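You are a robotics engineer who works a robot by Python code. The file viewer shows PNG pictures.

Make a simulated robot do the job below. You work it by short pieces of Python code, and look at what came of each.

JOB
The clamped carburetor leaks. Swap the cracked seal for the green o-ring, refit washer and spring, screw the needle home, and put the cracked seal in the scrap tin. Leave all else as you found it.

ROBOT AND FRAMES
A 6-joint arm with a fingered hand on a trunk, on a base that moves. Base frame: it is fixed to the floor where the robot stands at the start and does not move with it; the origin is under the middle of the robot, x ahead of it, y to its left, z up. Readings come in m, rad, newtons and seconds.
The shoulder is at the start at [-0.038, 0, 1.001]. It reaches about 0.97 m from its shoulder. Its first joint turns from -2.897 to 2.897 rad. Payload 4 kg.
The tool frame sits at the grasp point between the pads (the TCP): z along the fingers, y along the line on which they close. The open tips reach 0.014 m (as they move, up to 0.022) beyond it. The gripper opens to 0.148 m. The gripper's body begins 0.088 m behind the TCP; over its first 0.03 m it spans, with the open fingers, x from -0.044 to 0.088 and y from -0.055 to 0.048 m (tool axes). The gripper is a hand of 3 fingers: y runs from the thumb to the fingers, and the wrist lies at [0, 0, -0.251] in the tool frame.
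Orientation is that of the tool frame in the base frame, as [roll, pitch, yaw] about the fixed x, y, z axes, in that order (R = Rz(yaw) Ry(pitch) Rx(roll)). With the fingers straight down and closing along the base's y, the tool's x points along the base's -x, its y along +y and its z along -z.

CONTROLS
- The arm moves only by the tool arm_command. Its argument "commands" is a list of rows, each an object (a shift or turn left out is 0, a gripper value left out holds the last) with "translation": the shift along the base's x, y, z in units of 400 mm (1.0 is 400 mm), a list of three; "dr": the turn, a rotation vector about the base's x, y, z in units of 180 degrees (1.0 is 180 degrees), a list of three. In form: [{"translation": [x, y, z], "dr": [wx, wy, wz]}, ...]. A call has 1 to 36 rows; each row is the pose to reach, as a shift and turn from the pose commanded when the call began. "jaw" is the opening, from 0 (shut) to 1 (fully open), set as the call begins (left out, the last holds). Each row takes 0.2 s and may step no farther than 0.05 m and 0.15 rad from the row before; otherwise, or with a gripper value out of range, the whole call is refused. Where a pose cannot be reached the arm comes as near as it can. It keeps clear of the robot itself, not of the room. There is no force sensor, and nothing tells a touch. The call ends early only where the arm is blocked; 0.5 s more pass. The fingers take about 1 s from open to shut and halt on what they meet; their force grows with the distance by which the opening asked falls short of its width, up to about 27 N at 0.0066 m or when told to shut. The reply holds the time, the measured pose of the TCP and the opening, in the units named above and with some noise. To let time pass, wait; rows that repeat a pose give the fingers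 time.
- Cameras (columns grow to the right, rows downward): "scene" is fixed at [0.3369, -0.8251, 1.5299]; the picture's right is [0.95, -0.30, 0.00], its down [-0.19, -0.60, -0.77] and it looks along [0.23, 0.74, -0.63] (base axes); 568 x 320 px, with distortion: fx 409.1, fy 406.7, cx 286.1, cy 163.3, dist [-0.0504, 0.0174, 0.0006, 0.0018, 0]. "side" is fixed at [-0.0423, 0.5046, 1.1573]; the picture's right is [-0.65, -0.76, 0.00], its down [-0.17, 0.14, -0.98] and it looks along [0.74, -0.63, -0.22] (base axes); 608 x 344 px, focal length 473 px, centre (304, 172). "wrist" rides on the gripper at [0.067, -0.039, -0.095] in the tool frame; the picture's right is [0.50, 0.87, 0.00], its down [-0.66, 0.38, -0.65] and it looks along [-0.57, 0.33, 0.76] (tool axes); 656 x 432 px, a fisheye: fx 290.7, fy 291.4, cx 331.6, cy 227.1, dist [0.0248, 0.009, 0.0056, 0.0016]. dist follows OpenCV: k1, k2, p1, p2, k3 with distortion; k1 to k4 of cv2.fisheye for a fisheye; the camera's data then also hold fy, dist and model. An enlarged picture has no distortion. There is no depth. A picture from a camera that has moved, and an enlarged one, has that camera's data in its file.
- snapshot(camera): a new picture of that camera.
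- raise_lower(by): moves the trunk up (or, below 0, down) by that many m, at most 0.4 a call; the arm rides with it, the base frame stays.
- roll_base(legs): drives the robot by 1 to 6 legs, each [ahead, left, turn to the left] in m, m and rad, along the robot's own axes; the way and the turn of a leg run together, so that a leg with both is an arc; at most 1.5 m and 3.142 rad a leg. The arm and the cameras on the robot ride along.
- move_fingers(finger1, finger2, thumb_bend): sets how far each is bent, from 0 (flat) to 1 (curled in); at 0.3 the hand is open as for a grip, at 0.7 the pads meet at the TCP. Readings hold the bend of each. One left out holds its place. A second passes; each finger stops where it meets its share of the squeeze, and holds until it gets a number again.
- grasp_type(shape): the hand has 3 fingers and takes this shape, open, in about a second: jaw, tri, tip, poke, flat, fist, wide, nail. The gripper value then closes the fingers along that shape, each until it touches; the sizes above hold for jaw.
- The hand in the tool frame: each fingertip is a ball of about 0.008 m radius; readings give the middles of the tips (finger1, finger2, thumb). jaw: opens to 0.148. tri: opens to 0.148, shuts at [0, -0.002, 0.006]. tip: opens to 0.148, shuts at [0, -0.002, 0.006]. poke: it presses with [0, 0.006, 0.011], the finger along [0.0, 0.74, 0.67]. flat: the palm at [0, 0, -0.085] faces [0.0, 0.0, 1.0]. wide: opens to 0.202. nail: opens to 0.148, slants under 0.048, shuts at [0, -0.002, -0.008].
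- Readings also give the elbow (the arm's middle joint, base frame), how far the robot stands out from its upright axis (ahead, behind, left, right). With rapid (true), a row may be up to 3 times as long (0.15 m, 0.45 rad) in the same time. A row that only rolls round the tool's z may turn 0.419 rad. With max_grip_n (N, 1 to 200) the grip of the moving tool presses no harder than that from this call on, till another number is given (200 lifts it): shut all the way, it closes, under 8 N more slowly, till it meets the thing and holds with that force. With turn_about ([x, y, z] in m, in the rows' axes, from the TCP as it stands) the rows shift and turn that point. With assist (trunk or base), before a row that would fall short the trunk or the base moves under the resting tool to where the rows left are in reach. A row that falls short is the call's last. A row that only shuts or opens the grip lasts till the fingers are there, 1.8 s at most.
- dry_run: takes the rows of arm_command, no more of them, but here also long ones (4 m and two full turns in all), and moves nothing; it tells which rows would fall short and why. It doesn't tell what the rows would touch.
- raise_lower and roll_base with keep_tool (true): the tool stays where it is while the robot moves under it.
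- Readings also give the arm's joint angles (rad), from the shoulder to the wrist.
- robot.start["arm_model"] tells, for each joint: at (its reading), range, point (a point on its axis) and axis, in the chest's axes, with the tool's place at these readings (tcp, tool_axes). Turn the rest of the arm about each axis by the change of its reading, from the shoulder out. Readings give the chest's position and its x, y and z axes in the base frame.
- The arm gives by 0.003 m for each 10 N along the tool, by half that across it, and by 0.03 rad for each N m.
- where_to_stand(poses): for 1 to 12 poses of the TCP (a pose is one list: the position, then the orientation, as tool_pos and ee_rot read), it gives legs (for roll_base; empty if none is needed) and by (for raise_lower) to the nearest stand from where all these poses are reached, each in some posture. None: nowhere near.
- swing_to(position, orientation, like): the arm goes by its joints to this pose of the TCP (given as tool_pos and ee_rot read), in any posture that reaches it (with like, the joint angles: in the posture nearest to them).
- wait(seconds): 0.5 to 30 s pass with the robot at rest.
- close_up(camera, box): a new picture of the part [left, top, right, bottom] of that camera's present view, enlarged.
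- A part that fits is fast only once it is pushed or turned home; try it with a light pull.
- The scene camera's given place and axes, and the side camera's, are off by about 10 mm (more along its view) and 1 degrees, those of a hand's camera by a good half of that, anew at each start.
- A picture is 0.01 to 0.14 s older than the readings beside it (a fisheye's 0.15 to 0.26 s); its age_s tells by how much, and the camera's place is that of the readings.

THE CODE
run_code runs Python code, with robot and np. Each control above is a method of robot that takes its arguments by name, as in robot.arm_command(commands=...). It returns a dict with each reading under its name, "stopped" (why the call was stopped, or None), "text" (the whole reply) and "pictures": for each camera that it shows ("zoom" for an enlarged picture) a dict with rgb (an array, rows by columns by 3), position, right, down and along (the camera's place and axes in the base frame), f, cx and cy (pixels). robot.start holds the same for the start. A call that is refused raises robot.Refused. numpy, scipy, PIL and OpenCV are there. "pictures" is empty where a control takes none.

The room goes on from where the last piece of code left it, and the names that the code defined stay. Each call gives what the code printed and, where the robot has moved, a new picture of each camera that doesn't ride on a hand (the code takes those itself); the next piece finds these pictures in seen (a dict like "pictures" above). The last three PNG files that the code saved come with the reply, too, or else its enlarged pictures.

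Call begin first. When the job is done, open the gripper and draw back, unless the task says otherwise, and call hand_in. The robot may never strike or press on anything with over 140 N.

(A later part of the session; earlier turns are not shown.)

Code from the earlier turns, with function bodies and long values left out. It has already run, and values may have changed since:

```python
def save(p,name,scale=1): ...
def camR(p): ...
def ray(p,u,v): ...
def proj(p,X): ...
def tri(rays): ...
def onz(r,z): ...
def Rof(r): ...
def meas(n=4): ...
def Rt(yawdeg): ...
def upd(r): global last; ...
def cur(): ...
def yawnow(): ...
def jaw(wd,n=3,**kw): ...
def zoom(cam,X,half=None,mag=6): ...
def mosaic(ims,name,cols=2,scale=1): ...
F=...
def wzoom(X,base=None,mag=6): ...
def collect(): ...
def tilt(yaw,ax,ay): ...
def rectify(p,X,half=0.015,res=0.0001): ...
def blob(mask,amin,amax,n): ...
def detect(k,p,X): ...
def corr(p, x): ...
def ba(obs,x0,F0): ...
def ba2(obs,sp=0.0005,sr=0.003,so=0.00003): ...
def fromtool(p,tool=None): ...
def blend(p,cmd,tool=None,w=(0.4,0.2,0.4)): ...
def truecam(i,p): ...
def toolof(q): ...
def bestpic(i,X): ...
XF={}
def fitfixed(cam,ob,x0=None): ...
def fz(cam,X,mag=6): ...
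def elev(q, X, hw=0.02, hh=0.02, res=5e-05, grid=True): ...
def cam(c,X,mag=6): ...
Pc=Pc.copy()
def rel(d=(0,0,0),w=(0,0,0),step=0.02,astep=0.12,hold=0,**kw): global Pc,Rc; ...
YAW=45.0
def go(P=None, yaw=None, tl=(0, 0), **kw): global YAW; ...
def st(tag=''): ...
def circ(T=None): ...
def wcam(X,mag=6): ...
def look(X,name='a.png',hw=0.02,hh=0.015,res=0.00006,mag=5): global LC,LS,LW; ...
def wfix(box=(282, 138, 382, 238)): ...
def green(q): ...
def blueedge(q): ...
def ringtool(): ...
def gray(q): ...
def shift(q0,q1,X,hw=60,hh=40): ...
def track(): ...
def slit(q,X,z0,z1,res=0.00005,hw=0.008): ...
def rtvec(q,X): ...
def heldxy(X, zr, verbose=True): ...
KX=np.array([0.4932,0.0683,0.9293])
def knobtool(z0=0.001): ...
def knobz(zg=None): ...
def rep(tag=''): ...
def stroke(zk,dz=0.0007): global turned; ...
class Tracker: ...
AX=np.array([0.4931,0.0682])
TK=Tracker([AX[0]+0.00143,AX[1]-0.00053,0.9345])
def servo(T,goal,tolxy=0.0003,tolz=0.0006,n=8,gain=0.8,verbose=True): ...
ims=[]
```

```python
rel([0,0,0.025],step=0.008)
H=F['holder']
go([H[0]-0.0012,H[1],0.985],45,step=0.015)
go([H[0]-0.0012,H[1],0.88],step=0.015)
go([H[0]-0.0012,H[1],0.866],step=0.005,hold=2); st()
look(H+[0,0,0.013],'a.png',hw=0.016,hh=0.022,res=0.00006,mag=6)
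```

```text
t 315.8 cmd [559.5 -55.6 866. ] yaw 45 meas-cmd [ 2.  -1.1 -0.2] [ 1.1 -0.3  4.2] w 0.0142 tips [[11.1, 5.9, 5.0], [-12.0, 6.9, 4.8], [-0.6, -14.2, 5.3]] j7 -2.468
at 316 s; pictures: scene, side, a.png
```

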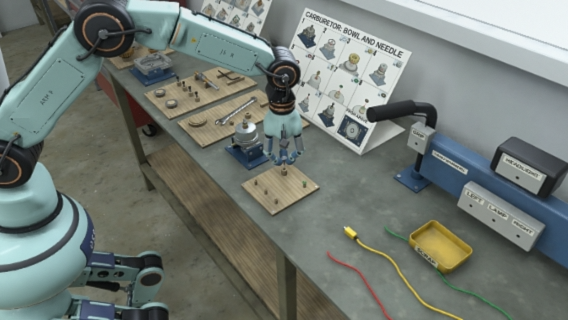

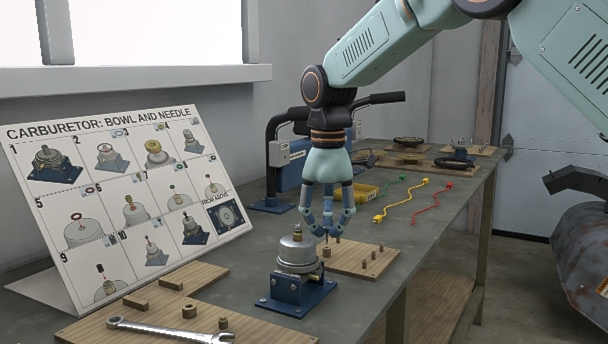

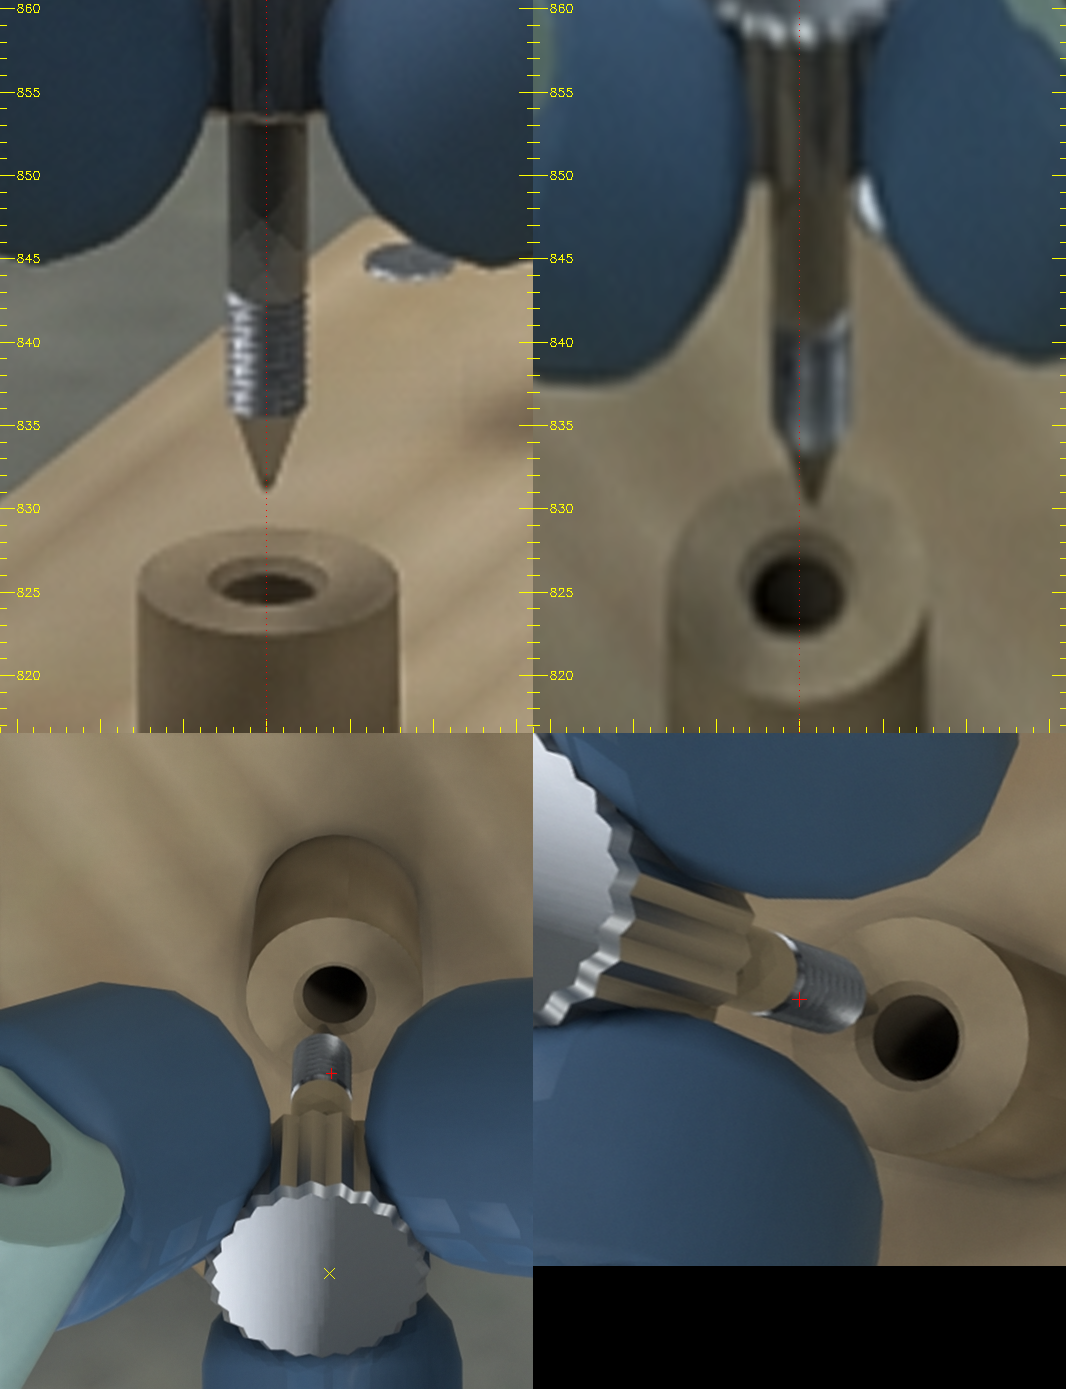

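```python
def solve2(X,s_side,s_scene):
    A=[rtvec(corr(robot.start['pictures'][c],XF[c]),X)[0] for c in ['side','scene']]
    return np.linalg.solve(np.array(A),np.array([s_side,s_scene]))/1000
off=solve2(H,-0.1,0.85); print(off)
TK=Tracker([H[0]+off[0],H[1]+off[1],0.8637])
rel([-off[0],-off[1],-0.004],step=0.002,hold=1)
for i in range(6):
    X=TK(); e=H[:2]-X[:2]; print(np.round((X-[H[0],H[1],0.033])*1000,2),TK.q)
    if np.linalg.norm(e)>0.0013: print('off axis'); break
    rel([e[0]*0.5,e[1]*0.5,-0.0025],step=0.00125,hold=1)
X=TK(); print(np.round((X-[H[0],H[1],0.033])*1000,2),TK.q); st()
look(H+[0,0,0.008],'a.png',hw=0.016,hh=0.022,res=0.00006,mag=6)
```

```text
[ 0.0007 -0.0005]
[  0.63  -0.49 827.8 ] ([0.962, 0.982], 0.06)
[ -0.28  -0.22 825.31] ([0.973, 0.978], 0.04)
[  0.04   0.69 822.08] ([0.982, 0.978], 0.05)
[  0.16   0.66 819.77] ([0.961, 0.981], 0.03)
[  0.45  -0.48 817.13] ([0.989, 0.975], 0.06)
[ -0.51  -0.14 814.98] ([0.952, 0.96], 0.07)
[ -0.5   -0.12 811.96] ([0.952, 0.942], 0.05)
 t 322.1 cmd [558.5 -55.1 847. ] yaw 45 meas-cmd [ 1.   0.4 -1.1] [ 1.1 -0.3  4.2] w 0.0142 tips [[11.1, 5.9, 5.0], [-12.0, 6.9, 4.8], [-0.6, -14.2, 5.3]] j7 -2.468
at 322 s; pictures: scene, side, a.png
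```

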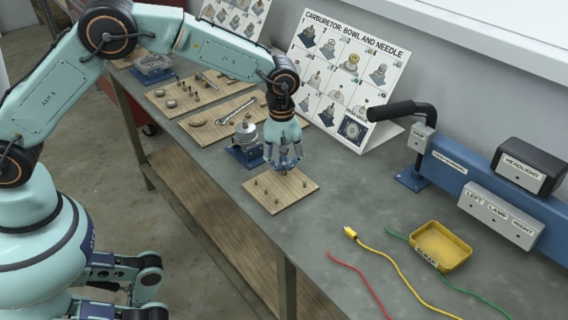

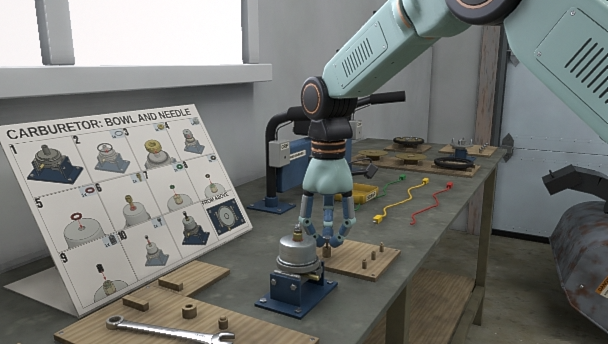

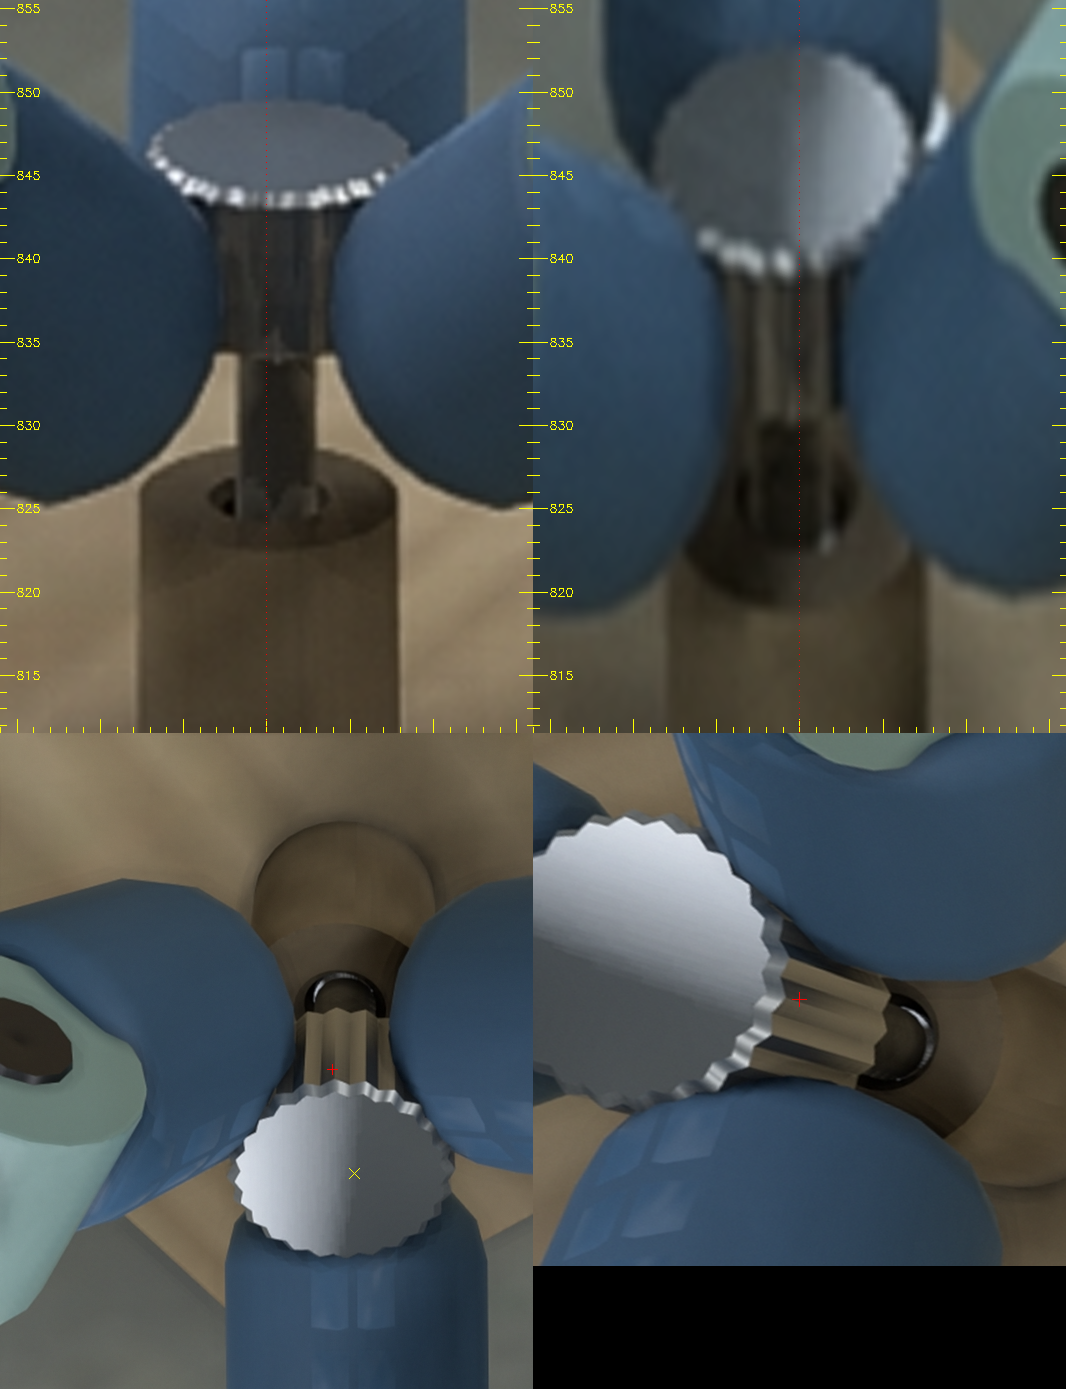

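```python
rel([0.0003,0,-0.002],step=0.001,hold=2)
X=TK(); print(np.round((X-[H[0],H[1],0.033])*1000,2),TK.q)
jaw(0.034,6); st()
look(H+[0,0,0.008],'a.png',hw=0.016,hh=0.022,res=0.00006,mag=6)
rel([0,0,0.03],step=0.008)
```

```text
[ -0.48  -0.14 810.8 ] ([0.951, 0.967], 0.01)
 t 325.2 cmd [558.8 -55.1 845. ] yaw 45 meas-cmd [ 0.5 -0.8  0.8] [ 1.1 -0.3  4.2] w 0.0341 tips [[22.1, 12.1, 5.6], [-22.1, 11.7, 5.3], [0.4, -25.3, 6.0]] j7 -2.468
at 326 s; pictures: scene, side, a.png
```

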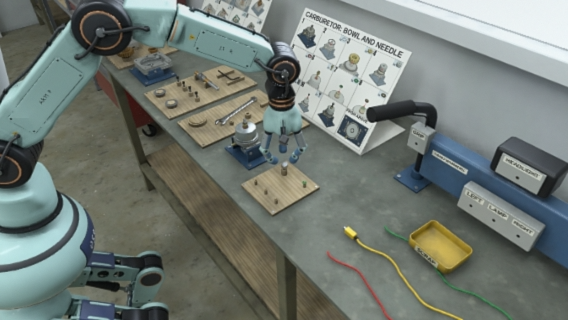

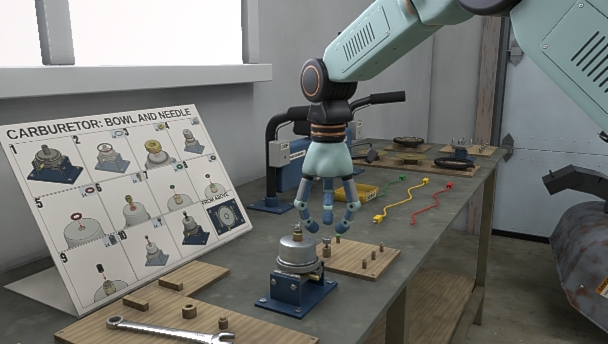

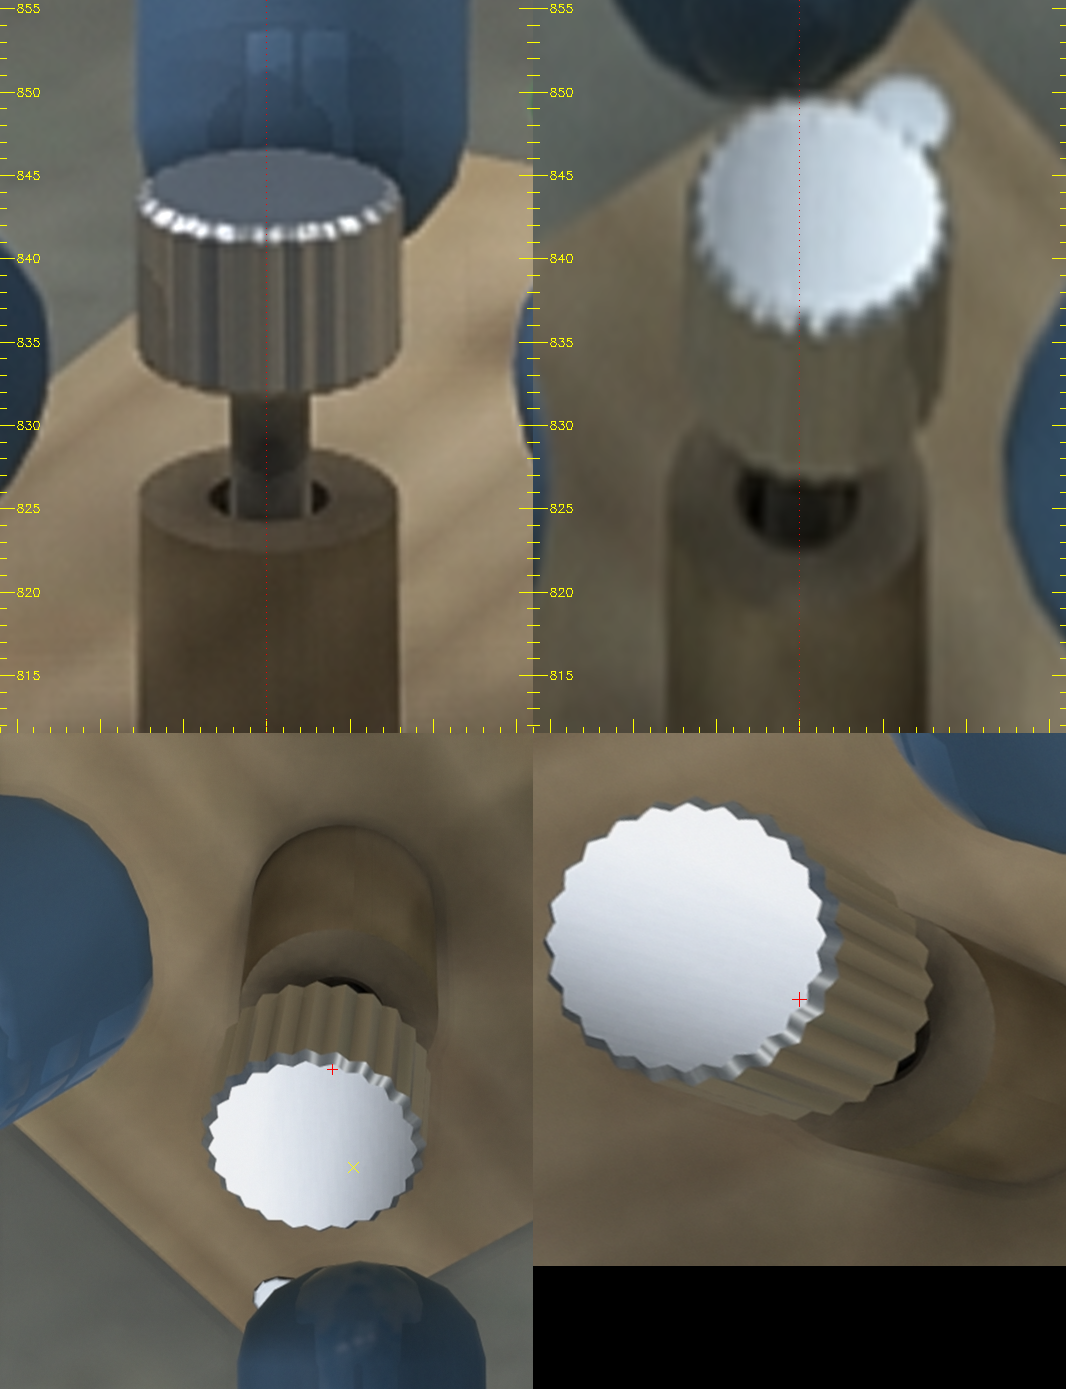

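```python
go([Pc[0],Pc[1],0.975],step=0.02)
jaw(0.018,4)
go([AX[0]-0.001,AX[1]+0.0002,0.975],50.3)
go([AX[0]-0.001,AX[1]+0.0002,0.945],step=0.01)
go([AX[0]-0.001,AX[1]+0.0002,0.9215],step=0.005,hold=2); st()
def heldxy(X,zr,verbose=True,hw=0.012,zs=((-0.0045,-0.0005),(-0.008,-0.001)),dep=0.006):
    A=[];b=[];info=[]
    for c,az,zz in [('side',YAW+90,zs[0]),('scene',YAW-150,zs[1])]:
        q=cam(c,[X[0],X[1],zr]); s=slit(q,X,zr+zz[0],zr+zz[1],hw=hw); rt,d=rtvec(q,X)
        if s is None: print('no slit',c); return None
        e=np.array([np.cos(np.radians(az)),np.sin(np.radians(az))])
        A.append(rt); b.append(s[0]-dep*e@rt); info.append(np.round(np.array(s)*1000,2))
    off=np.linalg.solve(np.array(A),np.array(b))
    if verbose: print('slits',info,'offset',np.round(off*1000,2))
    return off
TRI=dict(zs=((-0.0105,-0.0065),(-0.011,-0.005)),dep=0.008)
heldxy(AX,0.9155,**TRI)
look([AX[0],AX[1],0.912],'a.png',hw=0.016,hh=0.016,res=0.00005,mag=6)
```

```text
t 333.8 cmd [492.1  68.4 921.5] yaw 50.3 meas-cmd [ 0.8  0.  -1.6] [-1.   0.3 -0.3] w 0.0162 tips [[15.3, 7.9, 5.9], [-15.1, 8.9, 6.5], [0.1, -17.1, 5.7]] j7 -2.297
Traceback (most recent call last):
  File "code42", line 18, in <module>
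    heldxy(AX,0.9155,**TRI)
    ~~~~~~^^^^^^^^^^^^^^^^^
  File "code42", line 10, in heldxy
    q=cam(c,[X[0],X[1],zr]); s=slit(q,X,zr+zz[0],zr+zz[1],hw=hw); rt,d=rtvec(q,X)
                                                                       ~~~~~^^^^^
  File "code30", line 16, in rtvec
    d=np.array(X)-q['position']; d[2]=0; d/=np.linalg.norm(d); return np.array([d[1],-d[0]]),d[:2]
      ~~~~~~~~~~~^~~~~~~~~~~~~~
ValueError: operands could not be broadcast together with shapes (2,) (3,)
at 334 s; pictures: scene, side, 656_zoom.png
```

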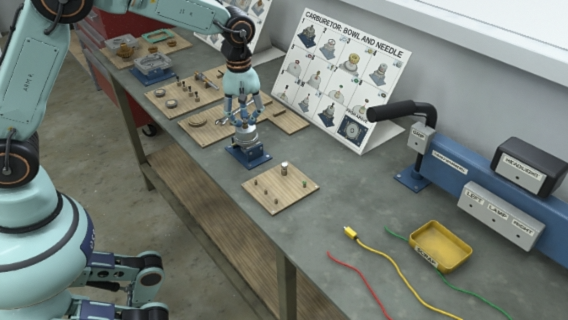

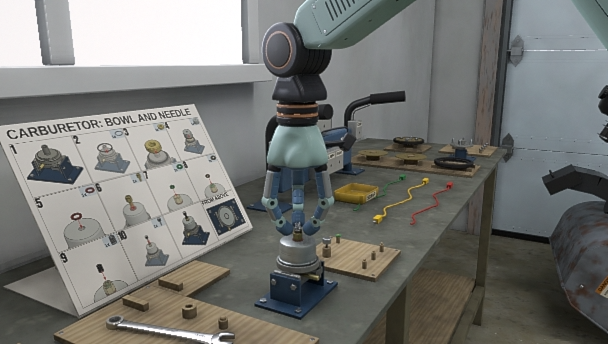

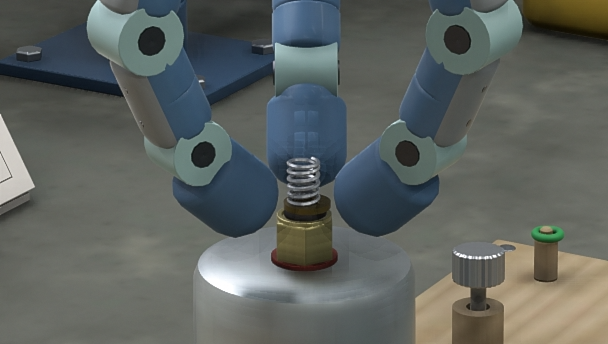

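```python
def rtvec(q,X):
    d=np.array(X,float)[:2]-q['position'][:2]; d/=np.linalg.norm(d); return np.array([d[1],-d[0]]),d
heldxy(AX,0.9155,**TRI)
look([AX[0],AX[1],0.912],'a.png',hw=0.016,hh=0.016,res=0.00005,mag=6)
```

```text
slits [array([ 0.4 ,  0.02, 14.78]), array([-0.15,  0.08, 13.55])] offset [-0.26 -0.34]
at 334 s; pictures: a.png
```

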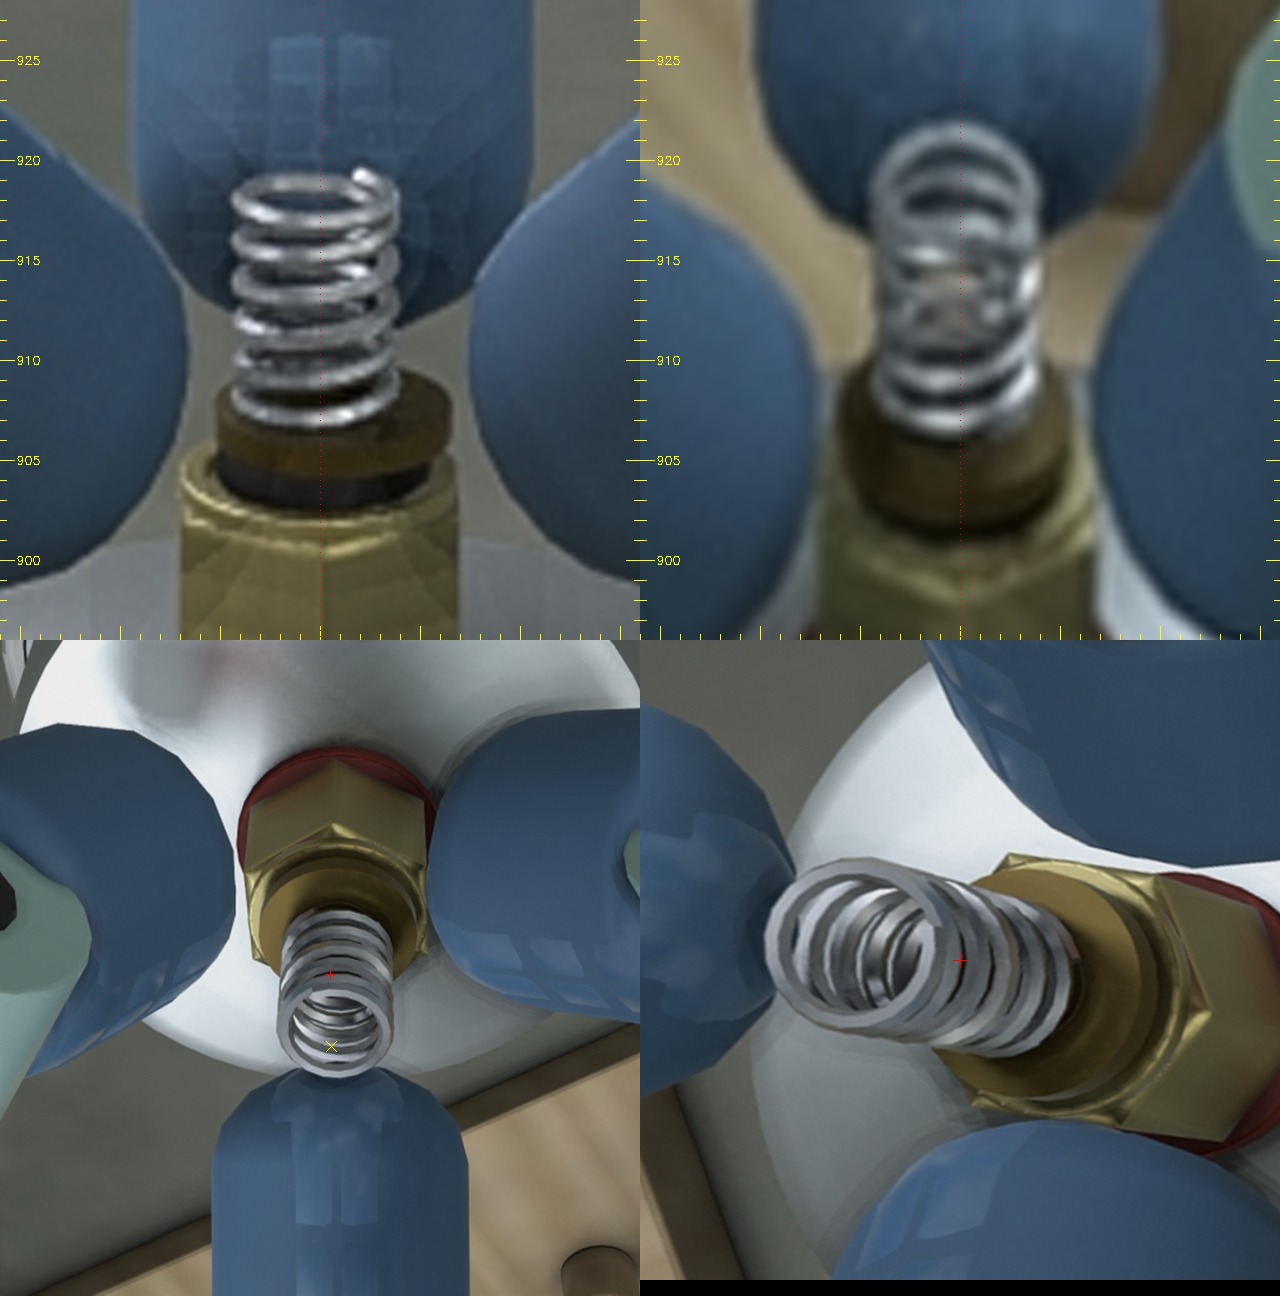

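```python
def center(X,zr,goal=(0,0),tol=0.0003,n=10,gain=0.7,dz=0,**kw):
    for i in range(n+1):
        off=heldxy(X,zr,verbose=False,**kw)
        if off is None: return None
        e=np.array(goal)-off; print('   xy err',np.round(-e*1000,2))
        if np.linalg.norm(e)<tol or i==n: return -e
        rel([*np.clip(e*gain,-0.0015,0.0015),dz],step=0.0007,hold=2); dz=0
center(AX,0.9155,goal=solve2(AX,-0.2,-0.2),dz=0.0008,**TRI); st()
jaw(0.0,10,max_grip_n=3); st(); print(circ())
look([AX[0],AX[1],0.912],'a.png',hw=0.016,hh=0.016,res=0.00005,mag=6)
```

```text
xy err [-0.12 -0.71]
   xy err [0.13 0.31]
   xy err [0.14 0.34]
   xy err [-0.13 -0.64]
   xy err [0.14 0.37]
   xy err [0.14 0.34]
   xy err [-0.13 -0.64]
   xy err [-0.11 -0.65]
   xy err [0.14 0.34]
   xy err [0.14 0.37]
   xy err [0.14 0.37]
 t 341.0 cmd [491.9  68.8 922.3] yaw 50.3 meas-cmd [ 1.1  0.3 -0.3] [-1.   0.3 -0.3] w 0.0162 tips [[15.3, 7.9, 5.9], [-15.1, 8.9, 6.5], [0.1, -17.1, 5.7]] j7 -2.295
 t 343.8 cmd [491.9  68.8 922.3] yaw 50.3 meas-cmd [ 1.1  0.3 -0.3] [-1.   0.3 -0.3] w 0.0041 tips [[8.5, 5.5, 6.6], [-9.6, 5.6, 6.1], [0.1, -9.9, 6.1]] j7 -2.295
(array([-0.58,  0.46]), 10.38, array([6.6, 6.1, 6.1]))
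at 344 s; pictures: scene, side, a.png
```

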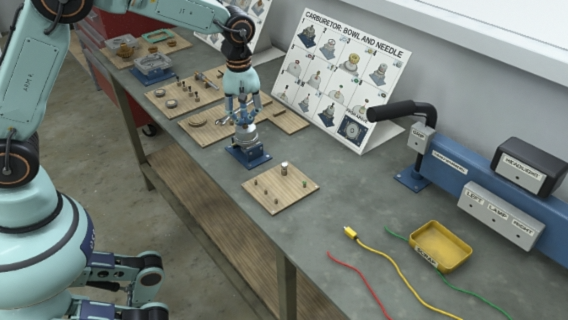

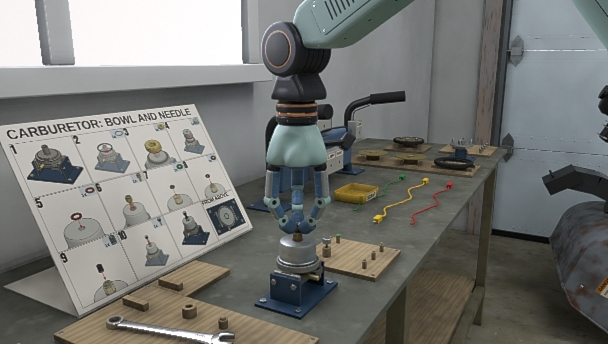

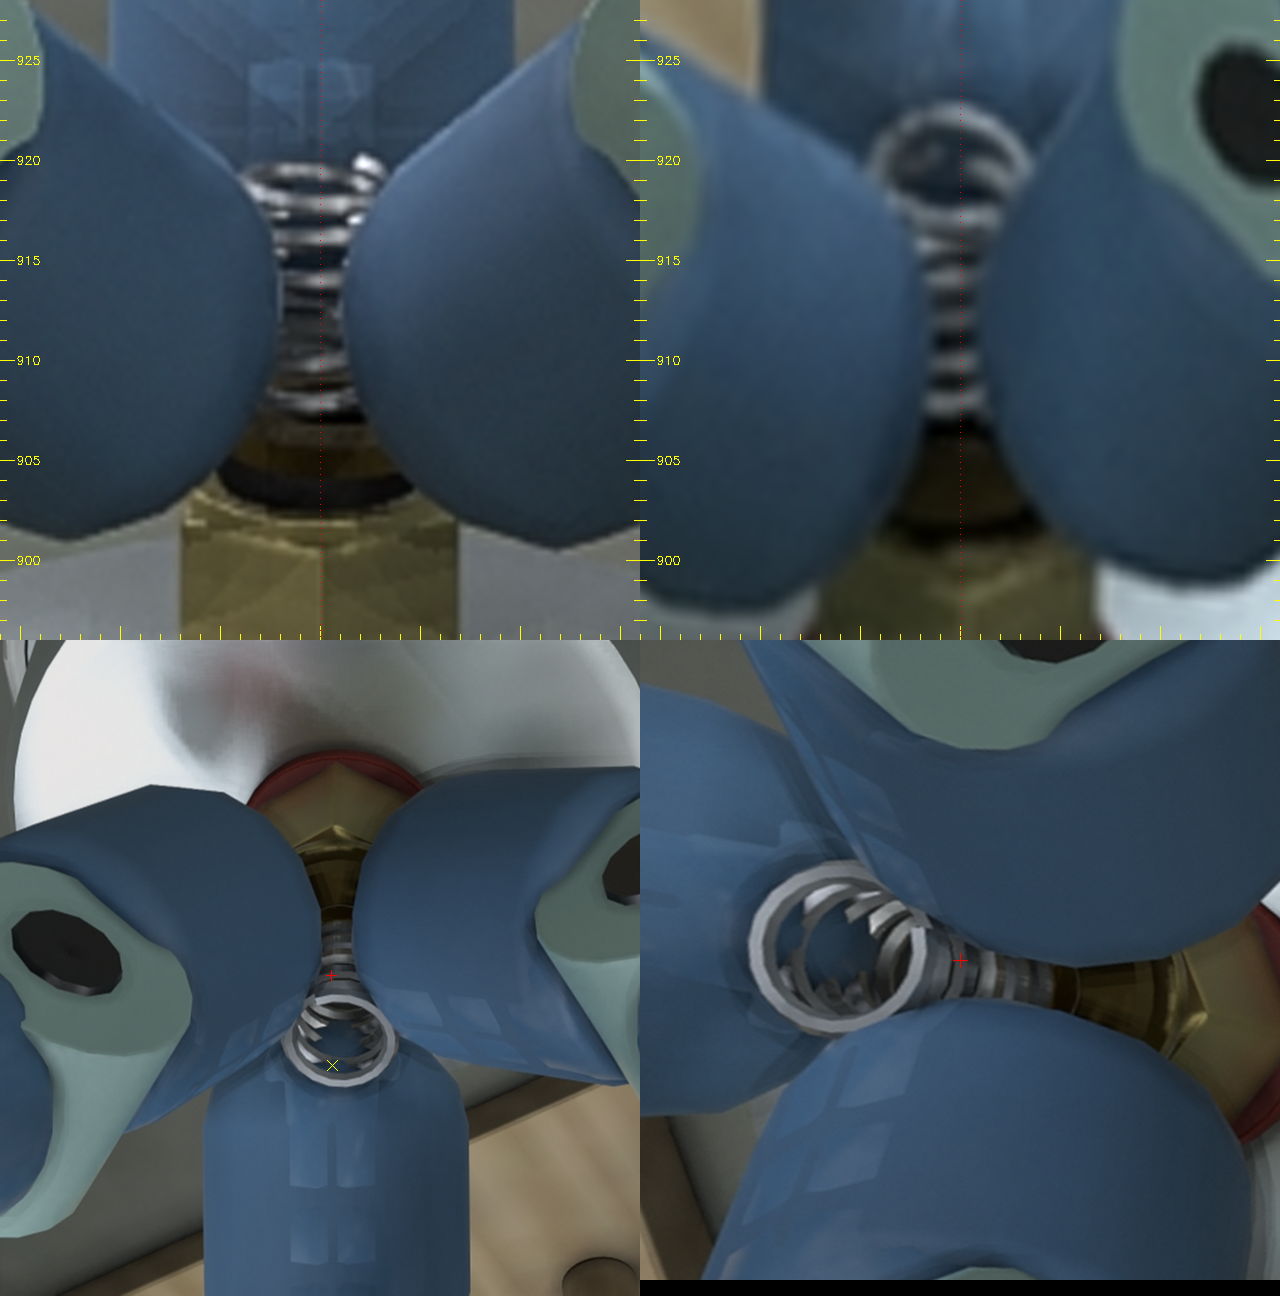

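```python
rel([0,0,0.012],step=0.002,hold=1)
look([AX[0],AX[1],0.915],'b.png',hw=0.016,hh=0.016,res=0.00007,mag=6)
go([Pc[0],Pc[1],0.965],step=0.01)
P1=F['peg1']
go([P1[0]-0.001,P1[1]+0.0005,0.965],45.5,step=0.015)
go([P1[0]-0.001,P1[1]+0.0005,0.86],step=0.015)
go([P1[0]-0.001,P1[1]+0.0005,0.843],step=0.005,hold=2); st()
TRI2=dict(zs=((-0.008,-0.003),(-0.009,-0.003)),dep=0.005)
heldxy(P1,0.837,**TRI2)
look([P1[0],P1[1],0.830],'a.png',hw=0.016,hh=0.016,res=0.00005,mag=6)
```

```text
t 352.1 cmd [479.6 -69.  843. ] yaw 45.5 meas-cmd [ 1.7  0.6 -0.1] [ 0.3 -1.1  0.5] w 0.0039 tips [[9.2, 5.5, 6.2], [-10.5, 4.4, 5.9], [0.3, -9.1, 6.0]] j7 -2.525
slits [array([-0.15,  0.03,  3.2 ]), array([-2.12,  0.03,  2.2 ])] offset [-1.41  2.27]
at 352 s; pictures: scene, side, b.png, a.png
```

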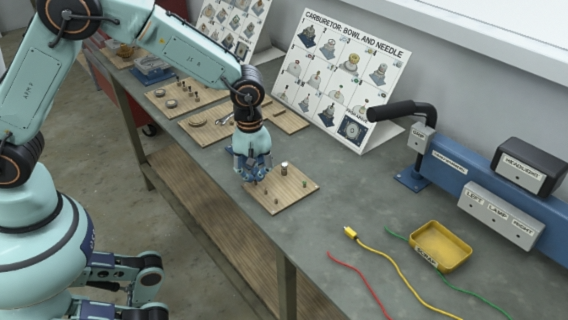

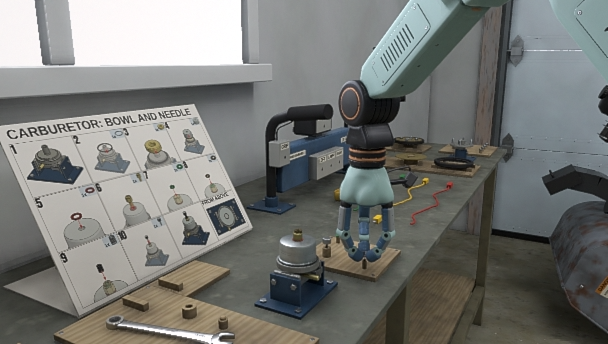

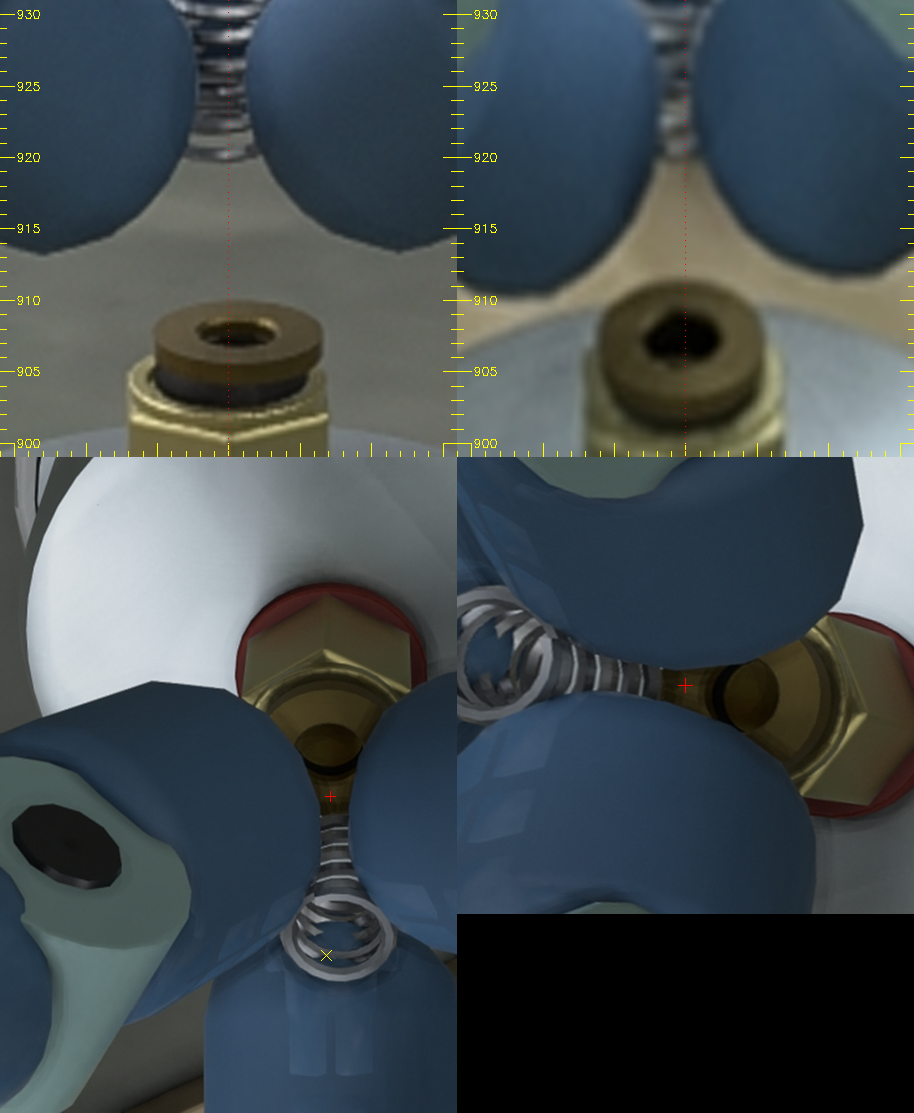

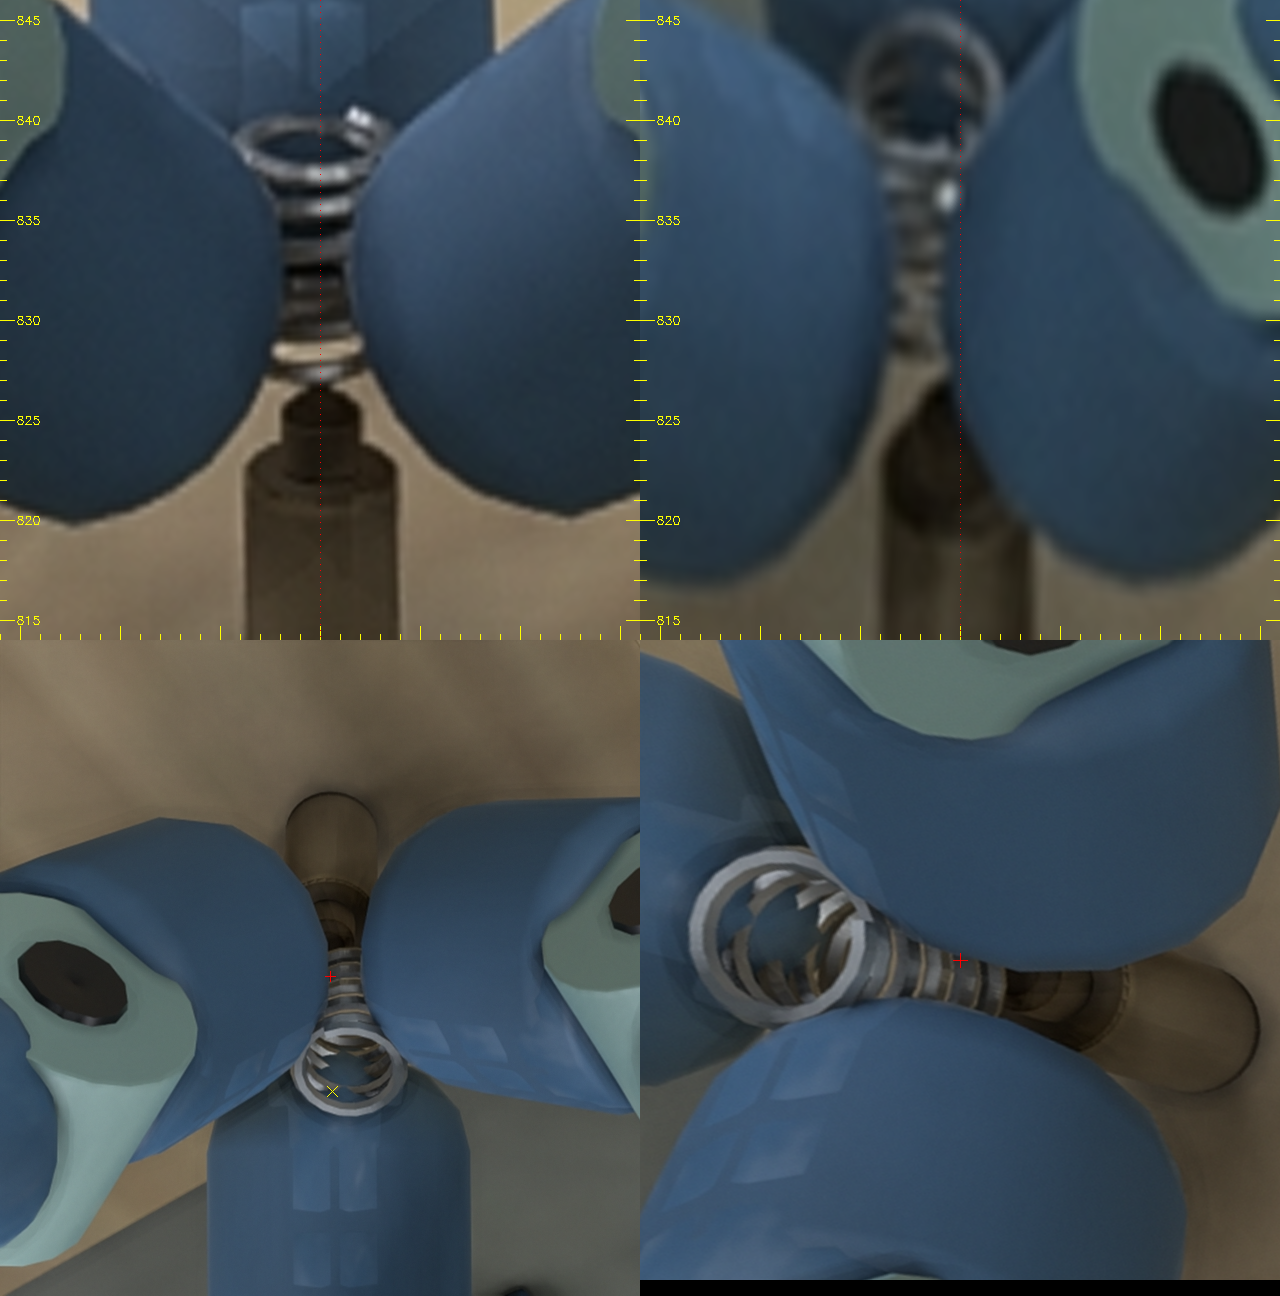

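```python
center(P1,0.837,gain=0.8,n=4,tol=0.0004,**TRI2)
rel([0,0,-0.003],step=0.001,hold=2)
center(P1,0.834,gain=0.6,n=3,tol=0.0005,**TRI2)
rel([0,0,-0.0025],step=0.001,hold=2)
center(P1,0.8315,gain=0.6,n=3,tol=0.0005,**TRI2); st()
look([P1[0],P1[1],0.828],'a.png',hw=0.016,hh=0.016,res=0.00005,mag=6)
```

```text
xy err [-1.39  2.25]
   xy err [ 0.14 -0.02]
   xy err [ 0.17 -0.62]
   xy err [-0.78 -0.27]
   xy err [0.36 0.48]
   xy err [0.4  0.44]
   xy err [ 0.33 -0.6 ]
   xy err [ 0.38 -0.62]
   xy err [-0.66 -0.21]
   xy err [0.64 1.55]
 t 360.0 cmd [480.8 -69.4 837.5] yaw 45.5 meas-cmd [ 2.  -0.7  0.3] [ 0.3 -1.1  0.5] w 0.004 tips [[9.6, 7.0, 6.3], [-9.5, 4.7, 6.2], [0.3, -9.1, 6.0]] j7 -2.527
at 360 s; pictures: scene, side, a.png
```

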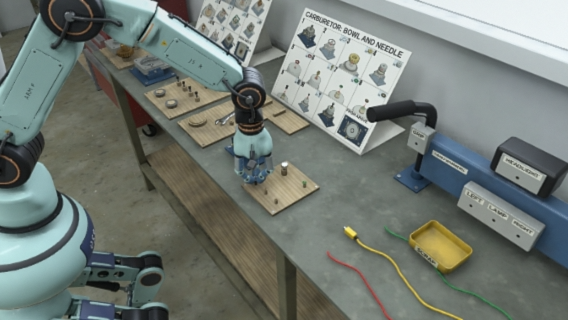

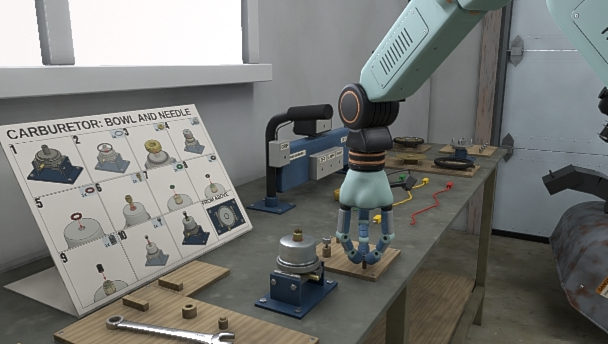

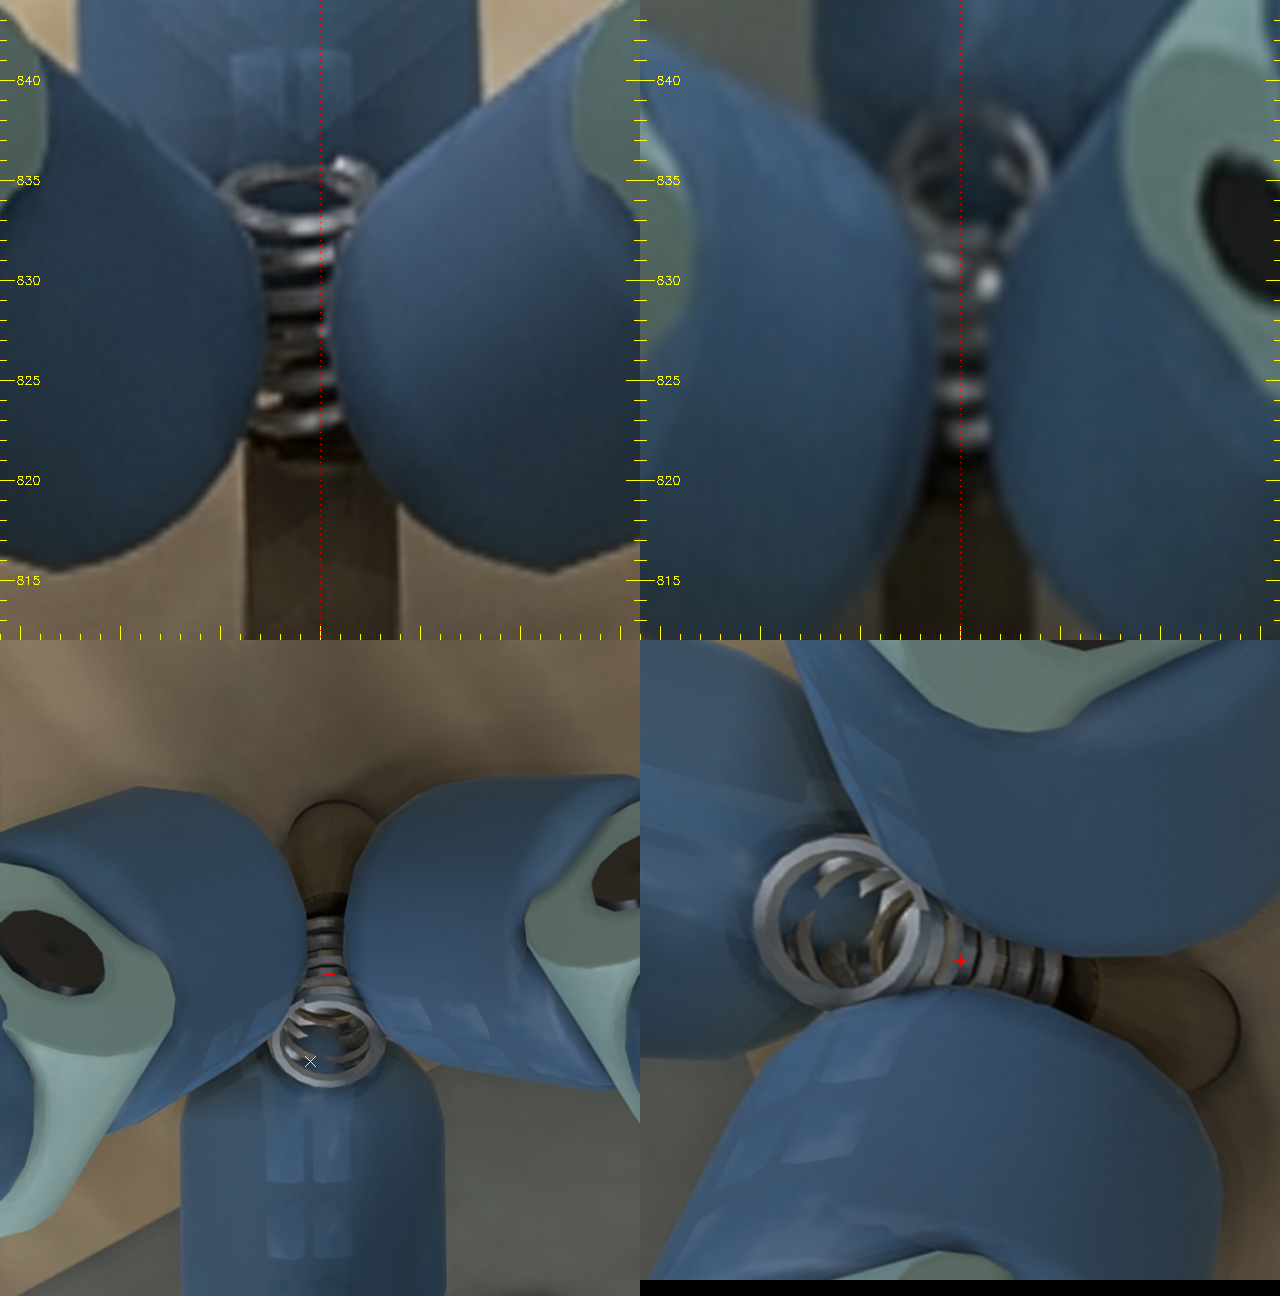

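```python
UV=np.array([[np.cos(np.radians(-20)),np.sin(np.radians(-20))],[np.cos(np.radians(70)),np.sin(np.radians(70))]])
def center2(meas,n=10,tol=0.00058,verbose=True):
    # meas() gives the xy error of the held part; step toward the nearest grid point
    for i in range(n+1):
        e=meas()
        if e is None: return None
        euv=UV@e[:2]
        if verbose: print('   err xy',np.round(e*1000,2),'uv',np.round(euv*1000,2))
        if np.all(np.abs(euv)<tol) or i==n: return e
        d=np.where(np.abs(euv)<tol,0,-np.sign(euv)*np.maximum(0.0003,np.abs(euv)-0.0007))
        rel([*(UV.T@np.clip(d,-0.002,0.002)),0],step=0.0007,hold=2)
m=lambda: heldxy(P1,Pc[2]-0.006,verbose=False,**TRI2)-np.array([-0.00018,0.0005])
center2(m)
rel([0,0,-0.0012],step=0.001,hold=2)
center2(m); st()
look([P1[0],P1[1],0.828],'b.png',hw=0.016,hh=0.016,res=0.00007,mag=6)
```

```text
err xy [0.82 1.02] uv [0.42 1.24]
   err xy [-0.39  0.19] uv [-0.43  0.05]
   err xy [-0.53 -1.07] uv [-0.13 -1.19]
   err xy [0.52 0.4 ] uv [0.35 0.55]
 t 362.7 cmd [480.8 -69.5 836.3] yaw 45.5 meas-cmd [ 0.8 -0.1  0.1] [ 0.3 -1.1  0.5] w 0.0046 tips [[8.9, 5.7, 6.3], [-10.1, 5.1, 6.4], [0.3, -9.1, 6.0]] j7 -2.529
at 363 s; pictures: scene, side, b.png
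```

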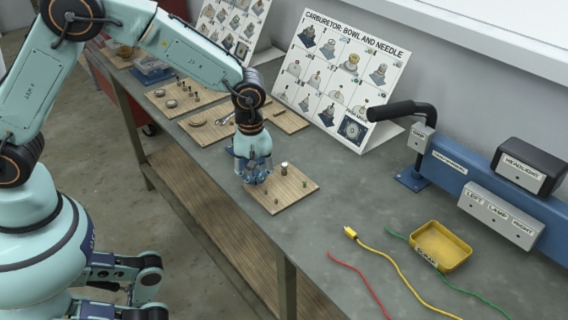

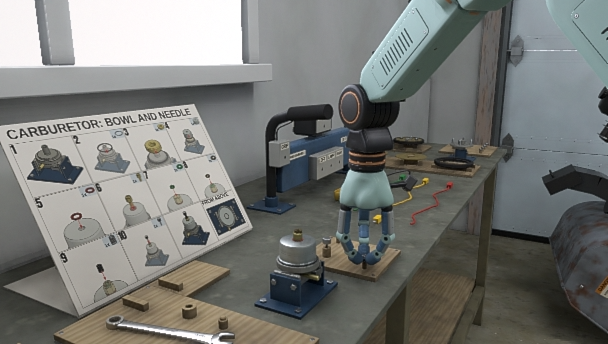

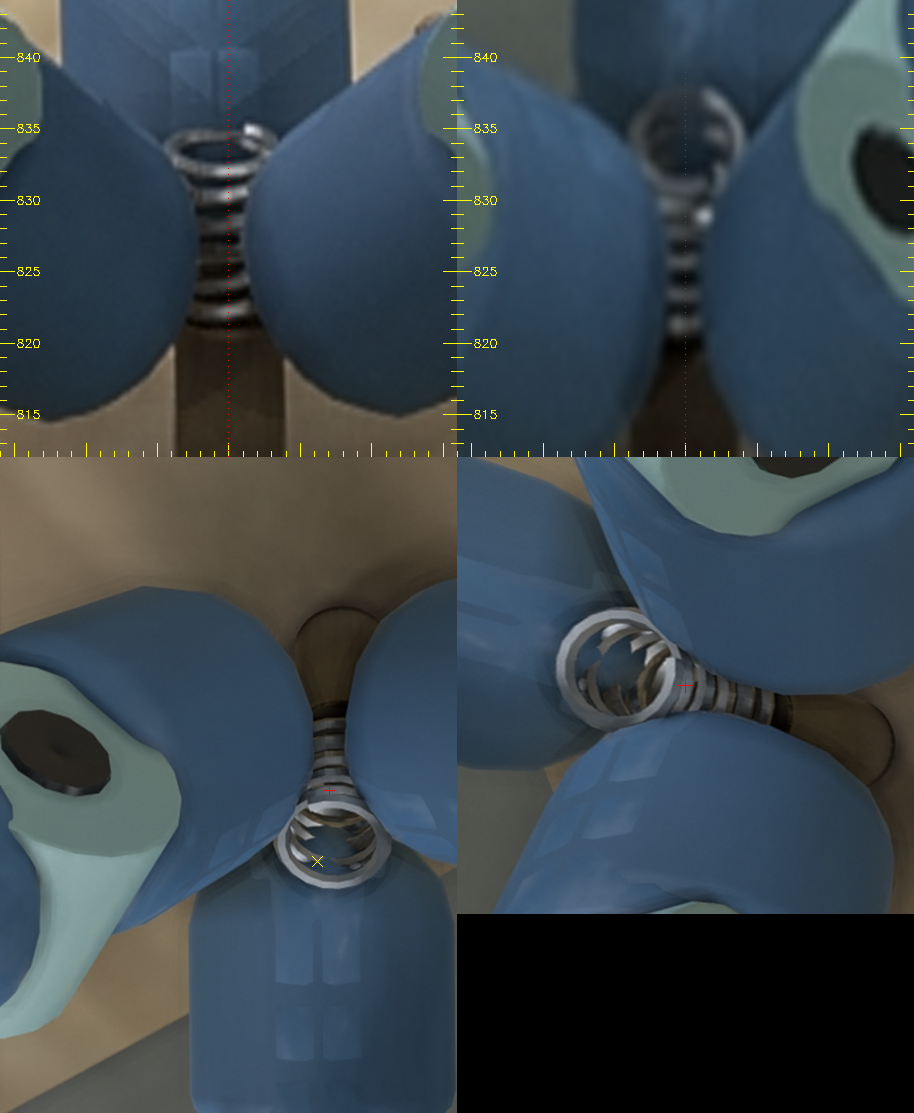

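```python
jaw(0.011,5); jaw(0.02,4); st()
look([P1[0],P1[1],0.828],'a.png',hw=0.016,hh=0.016,res=0.00007,mag=6)
```

```text
t 365.5 cmd [480.8 -69.5 836.3] yaw 45.5 meas-cmd [ 0.8 -0.1  0.1] [ 0.3 -1.1  0.5] w 0.0186 tips [[16.2, 9.1, 6.4], [-15.2, 8.6, 5.9], [0.5, -17.9, 5.7]] j7 -2.529
at 366 s; pictures: scene, side, a.png
```

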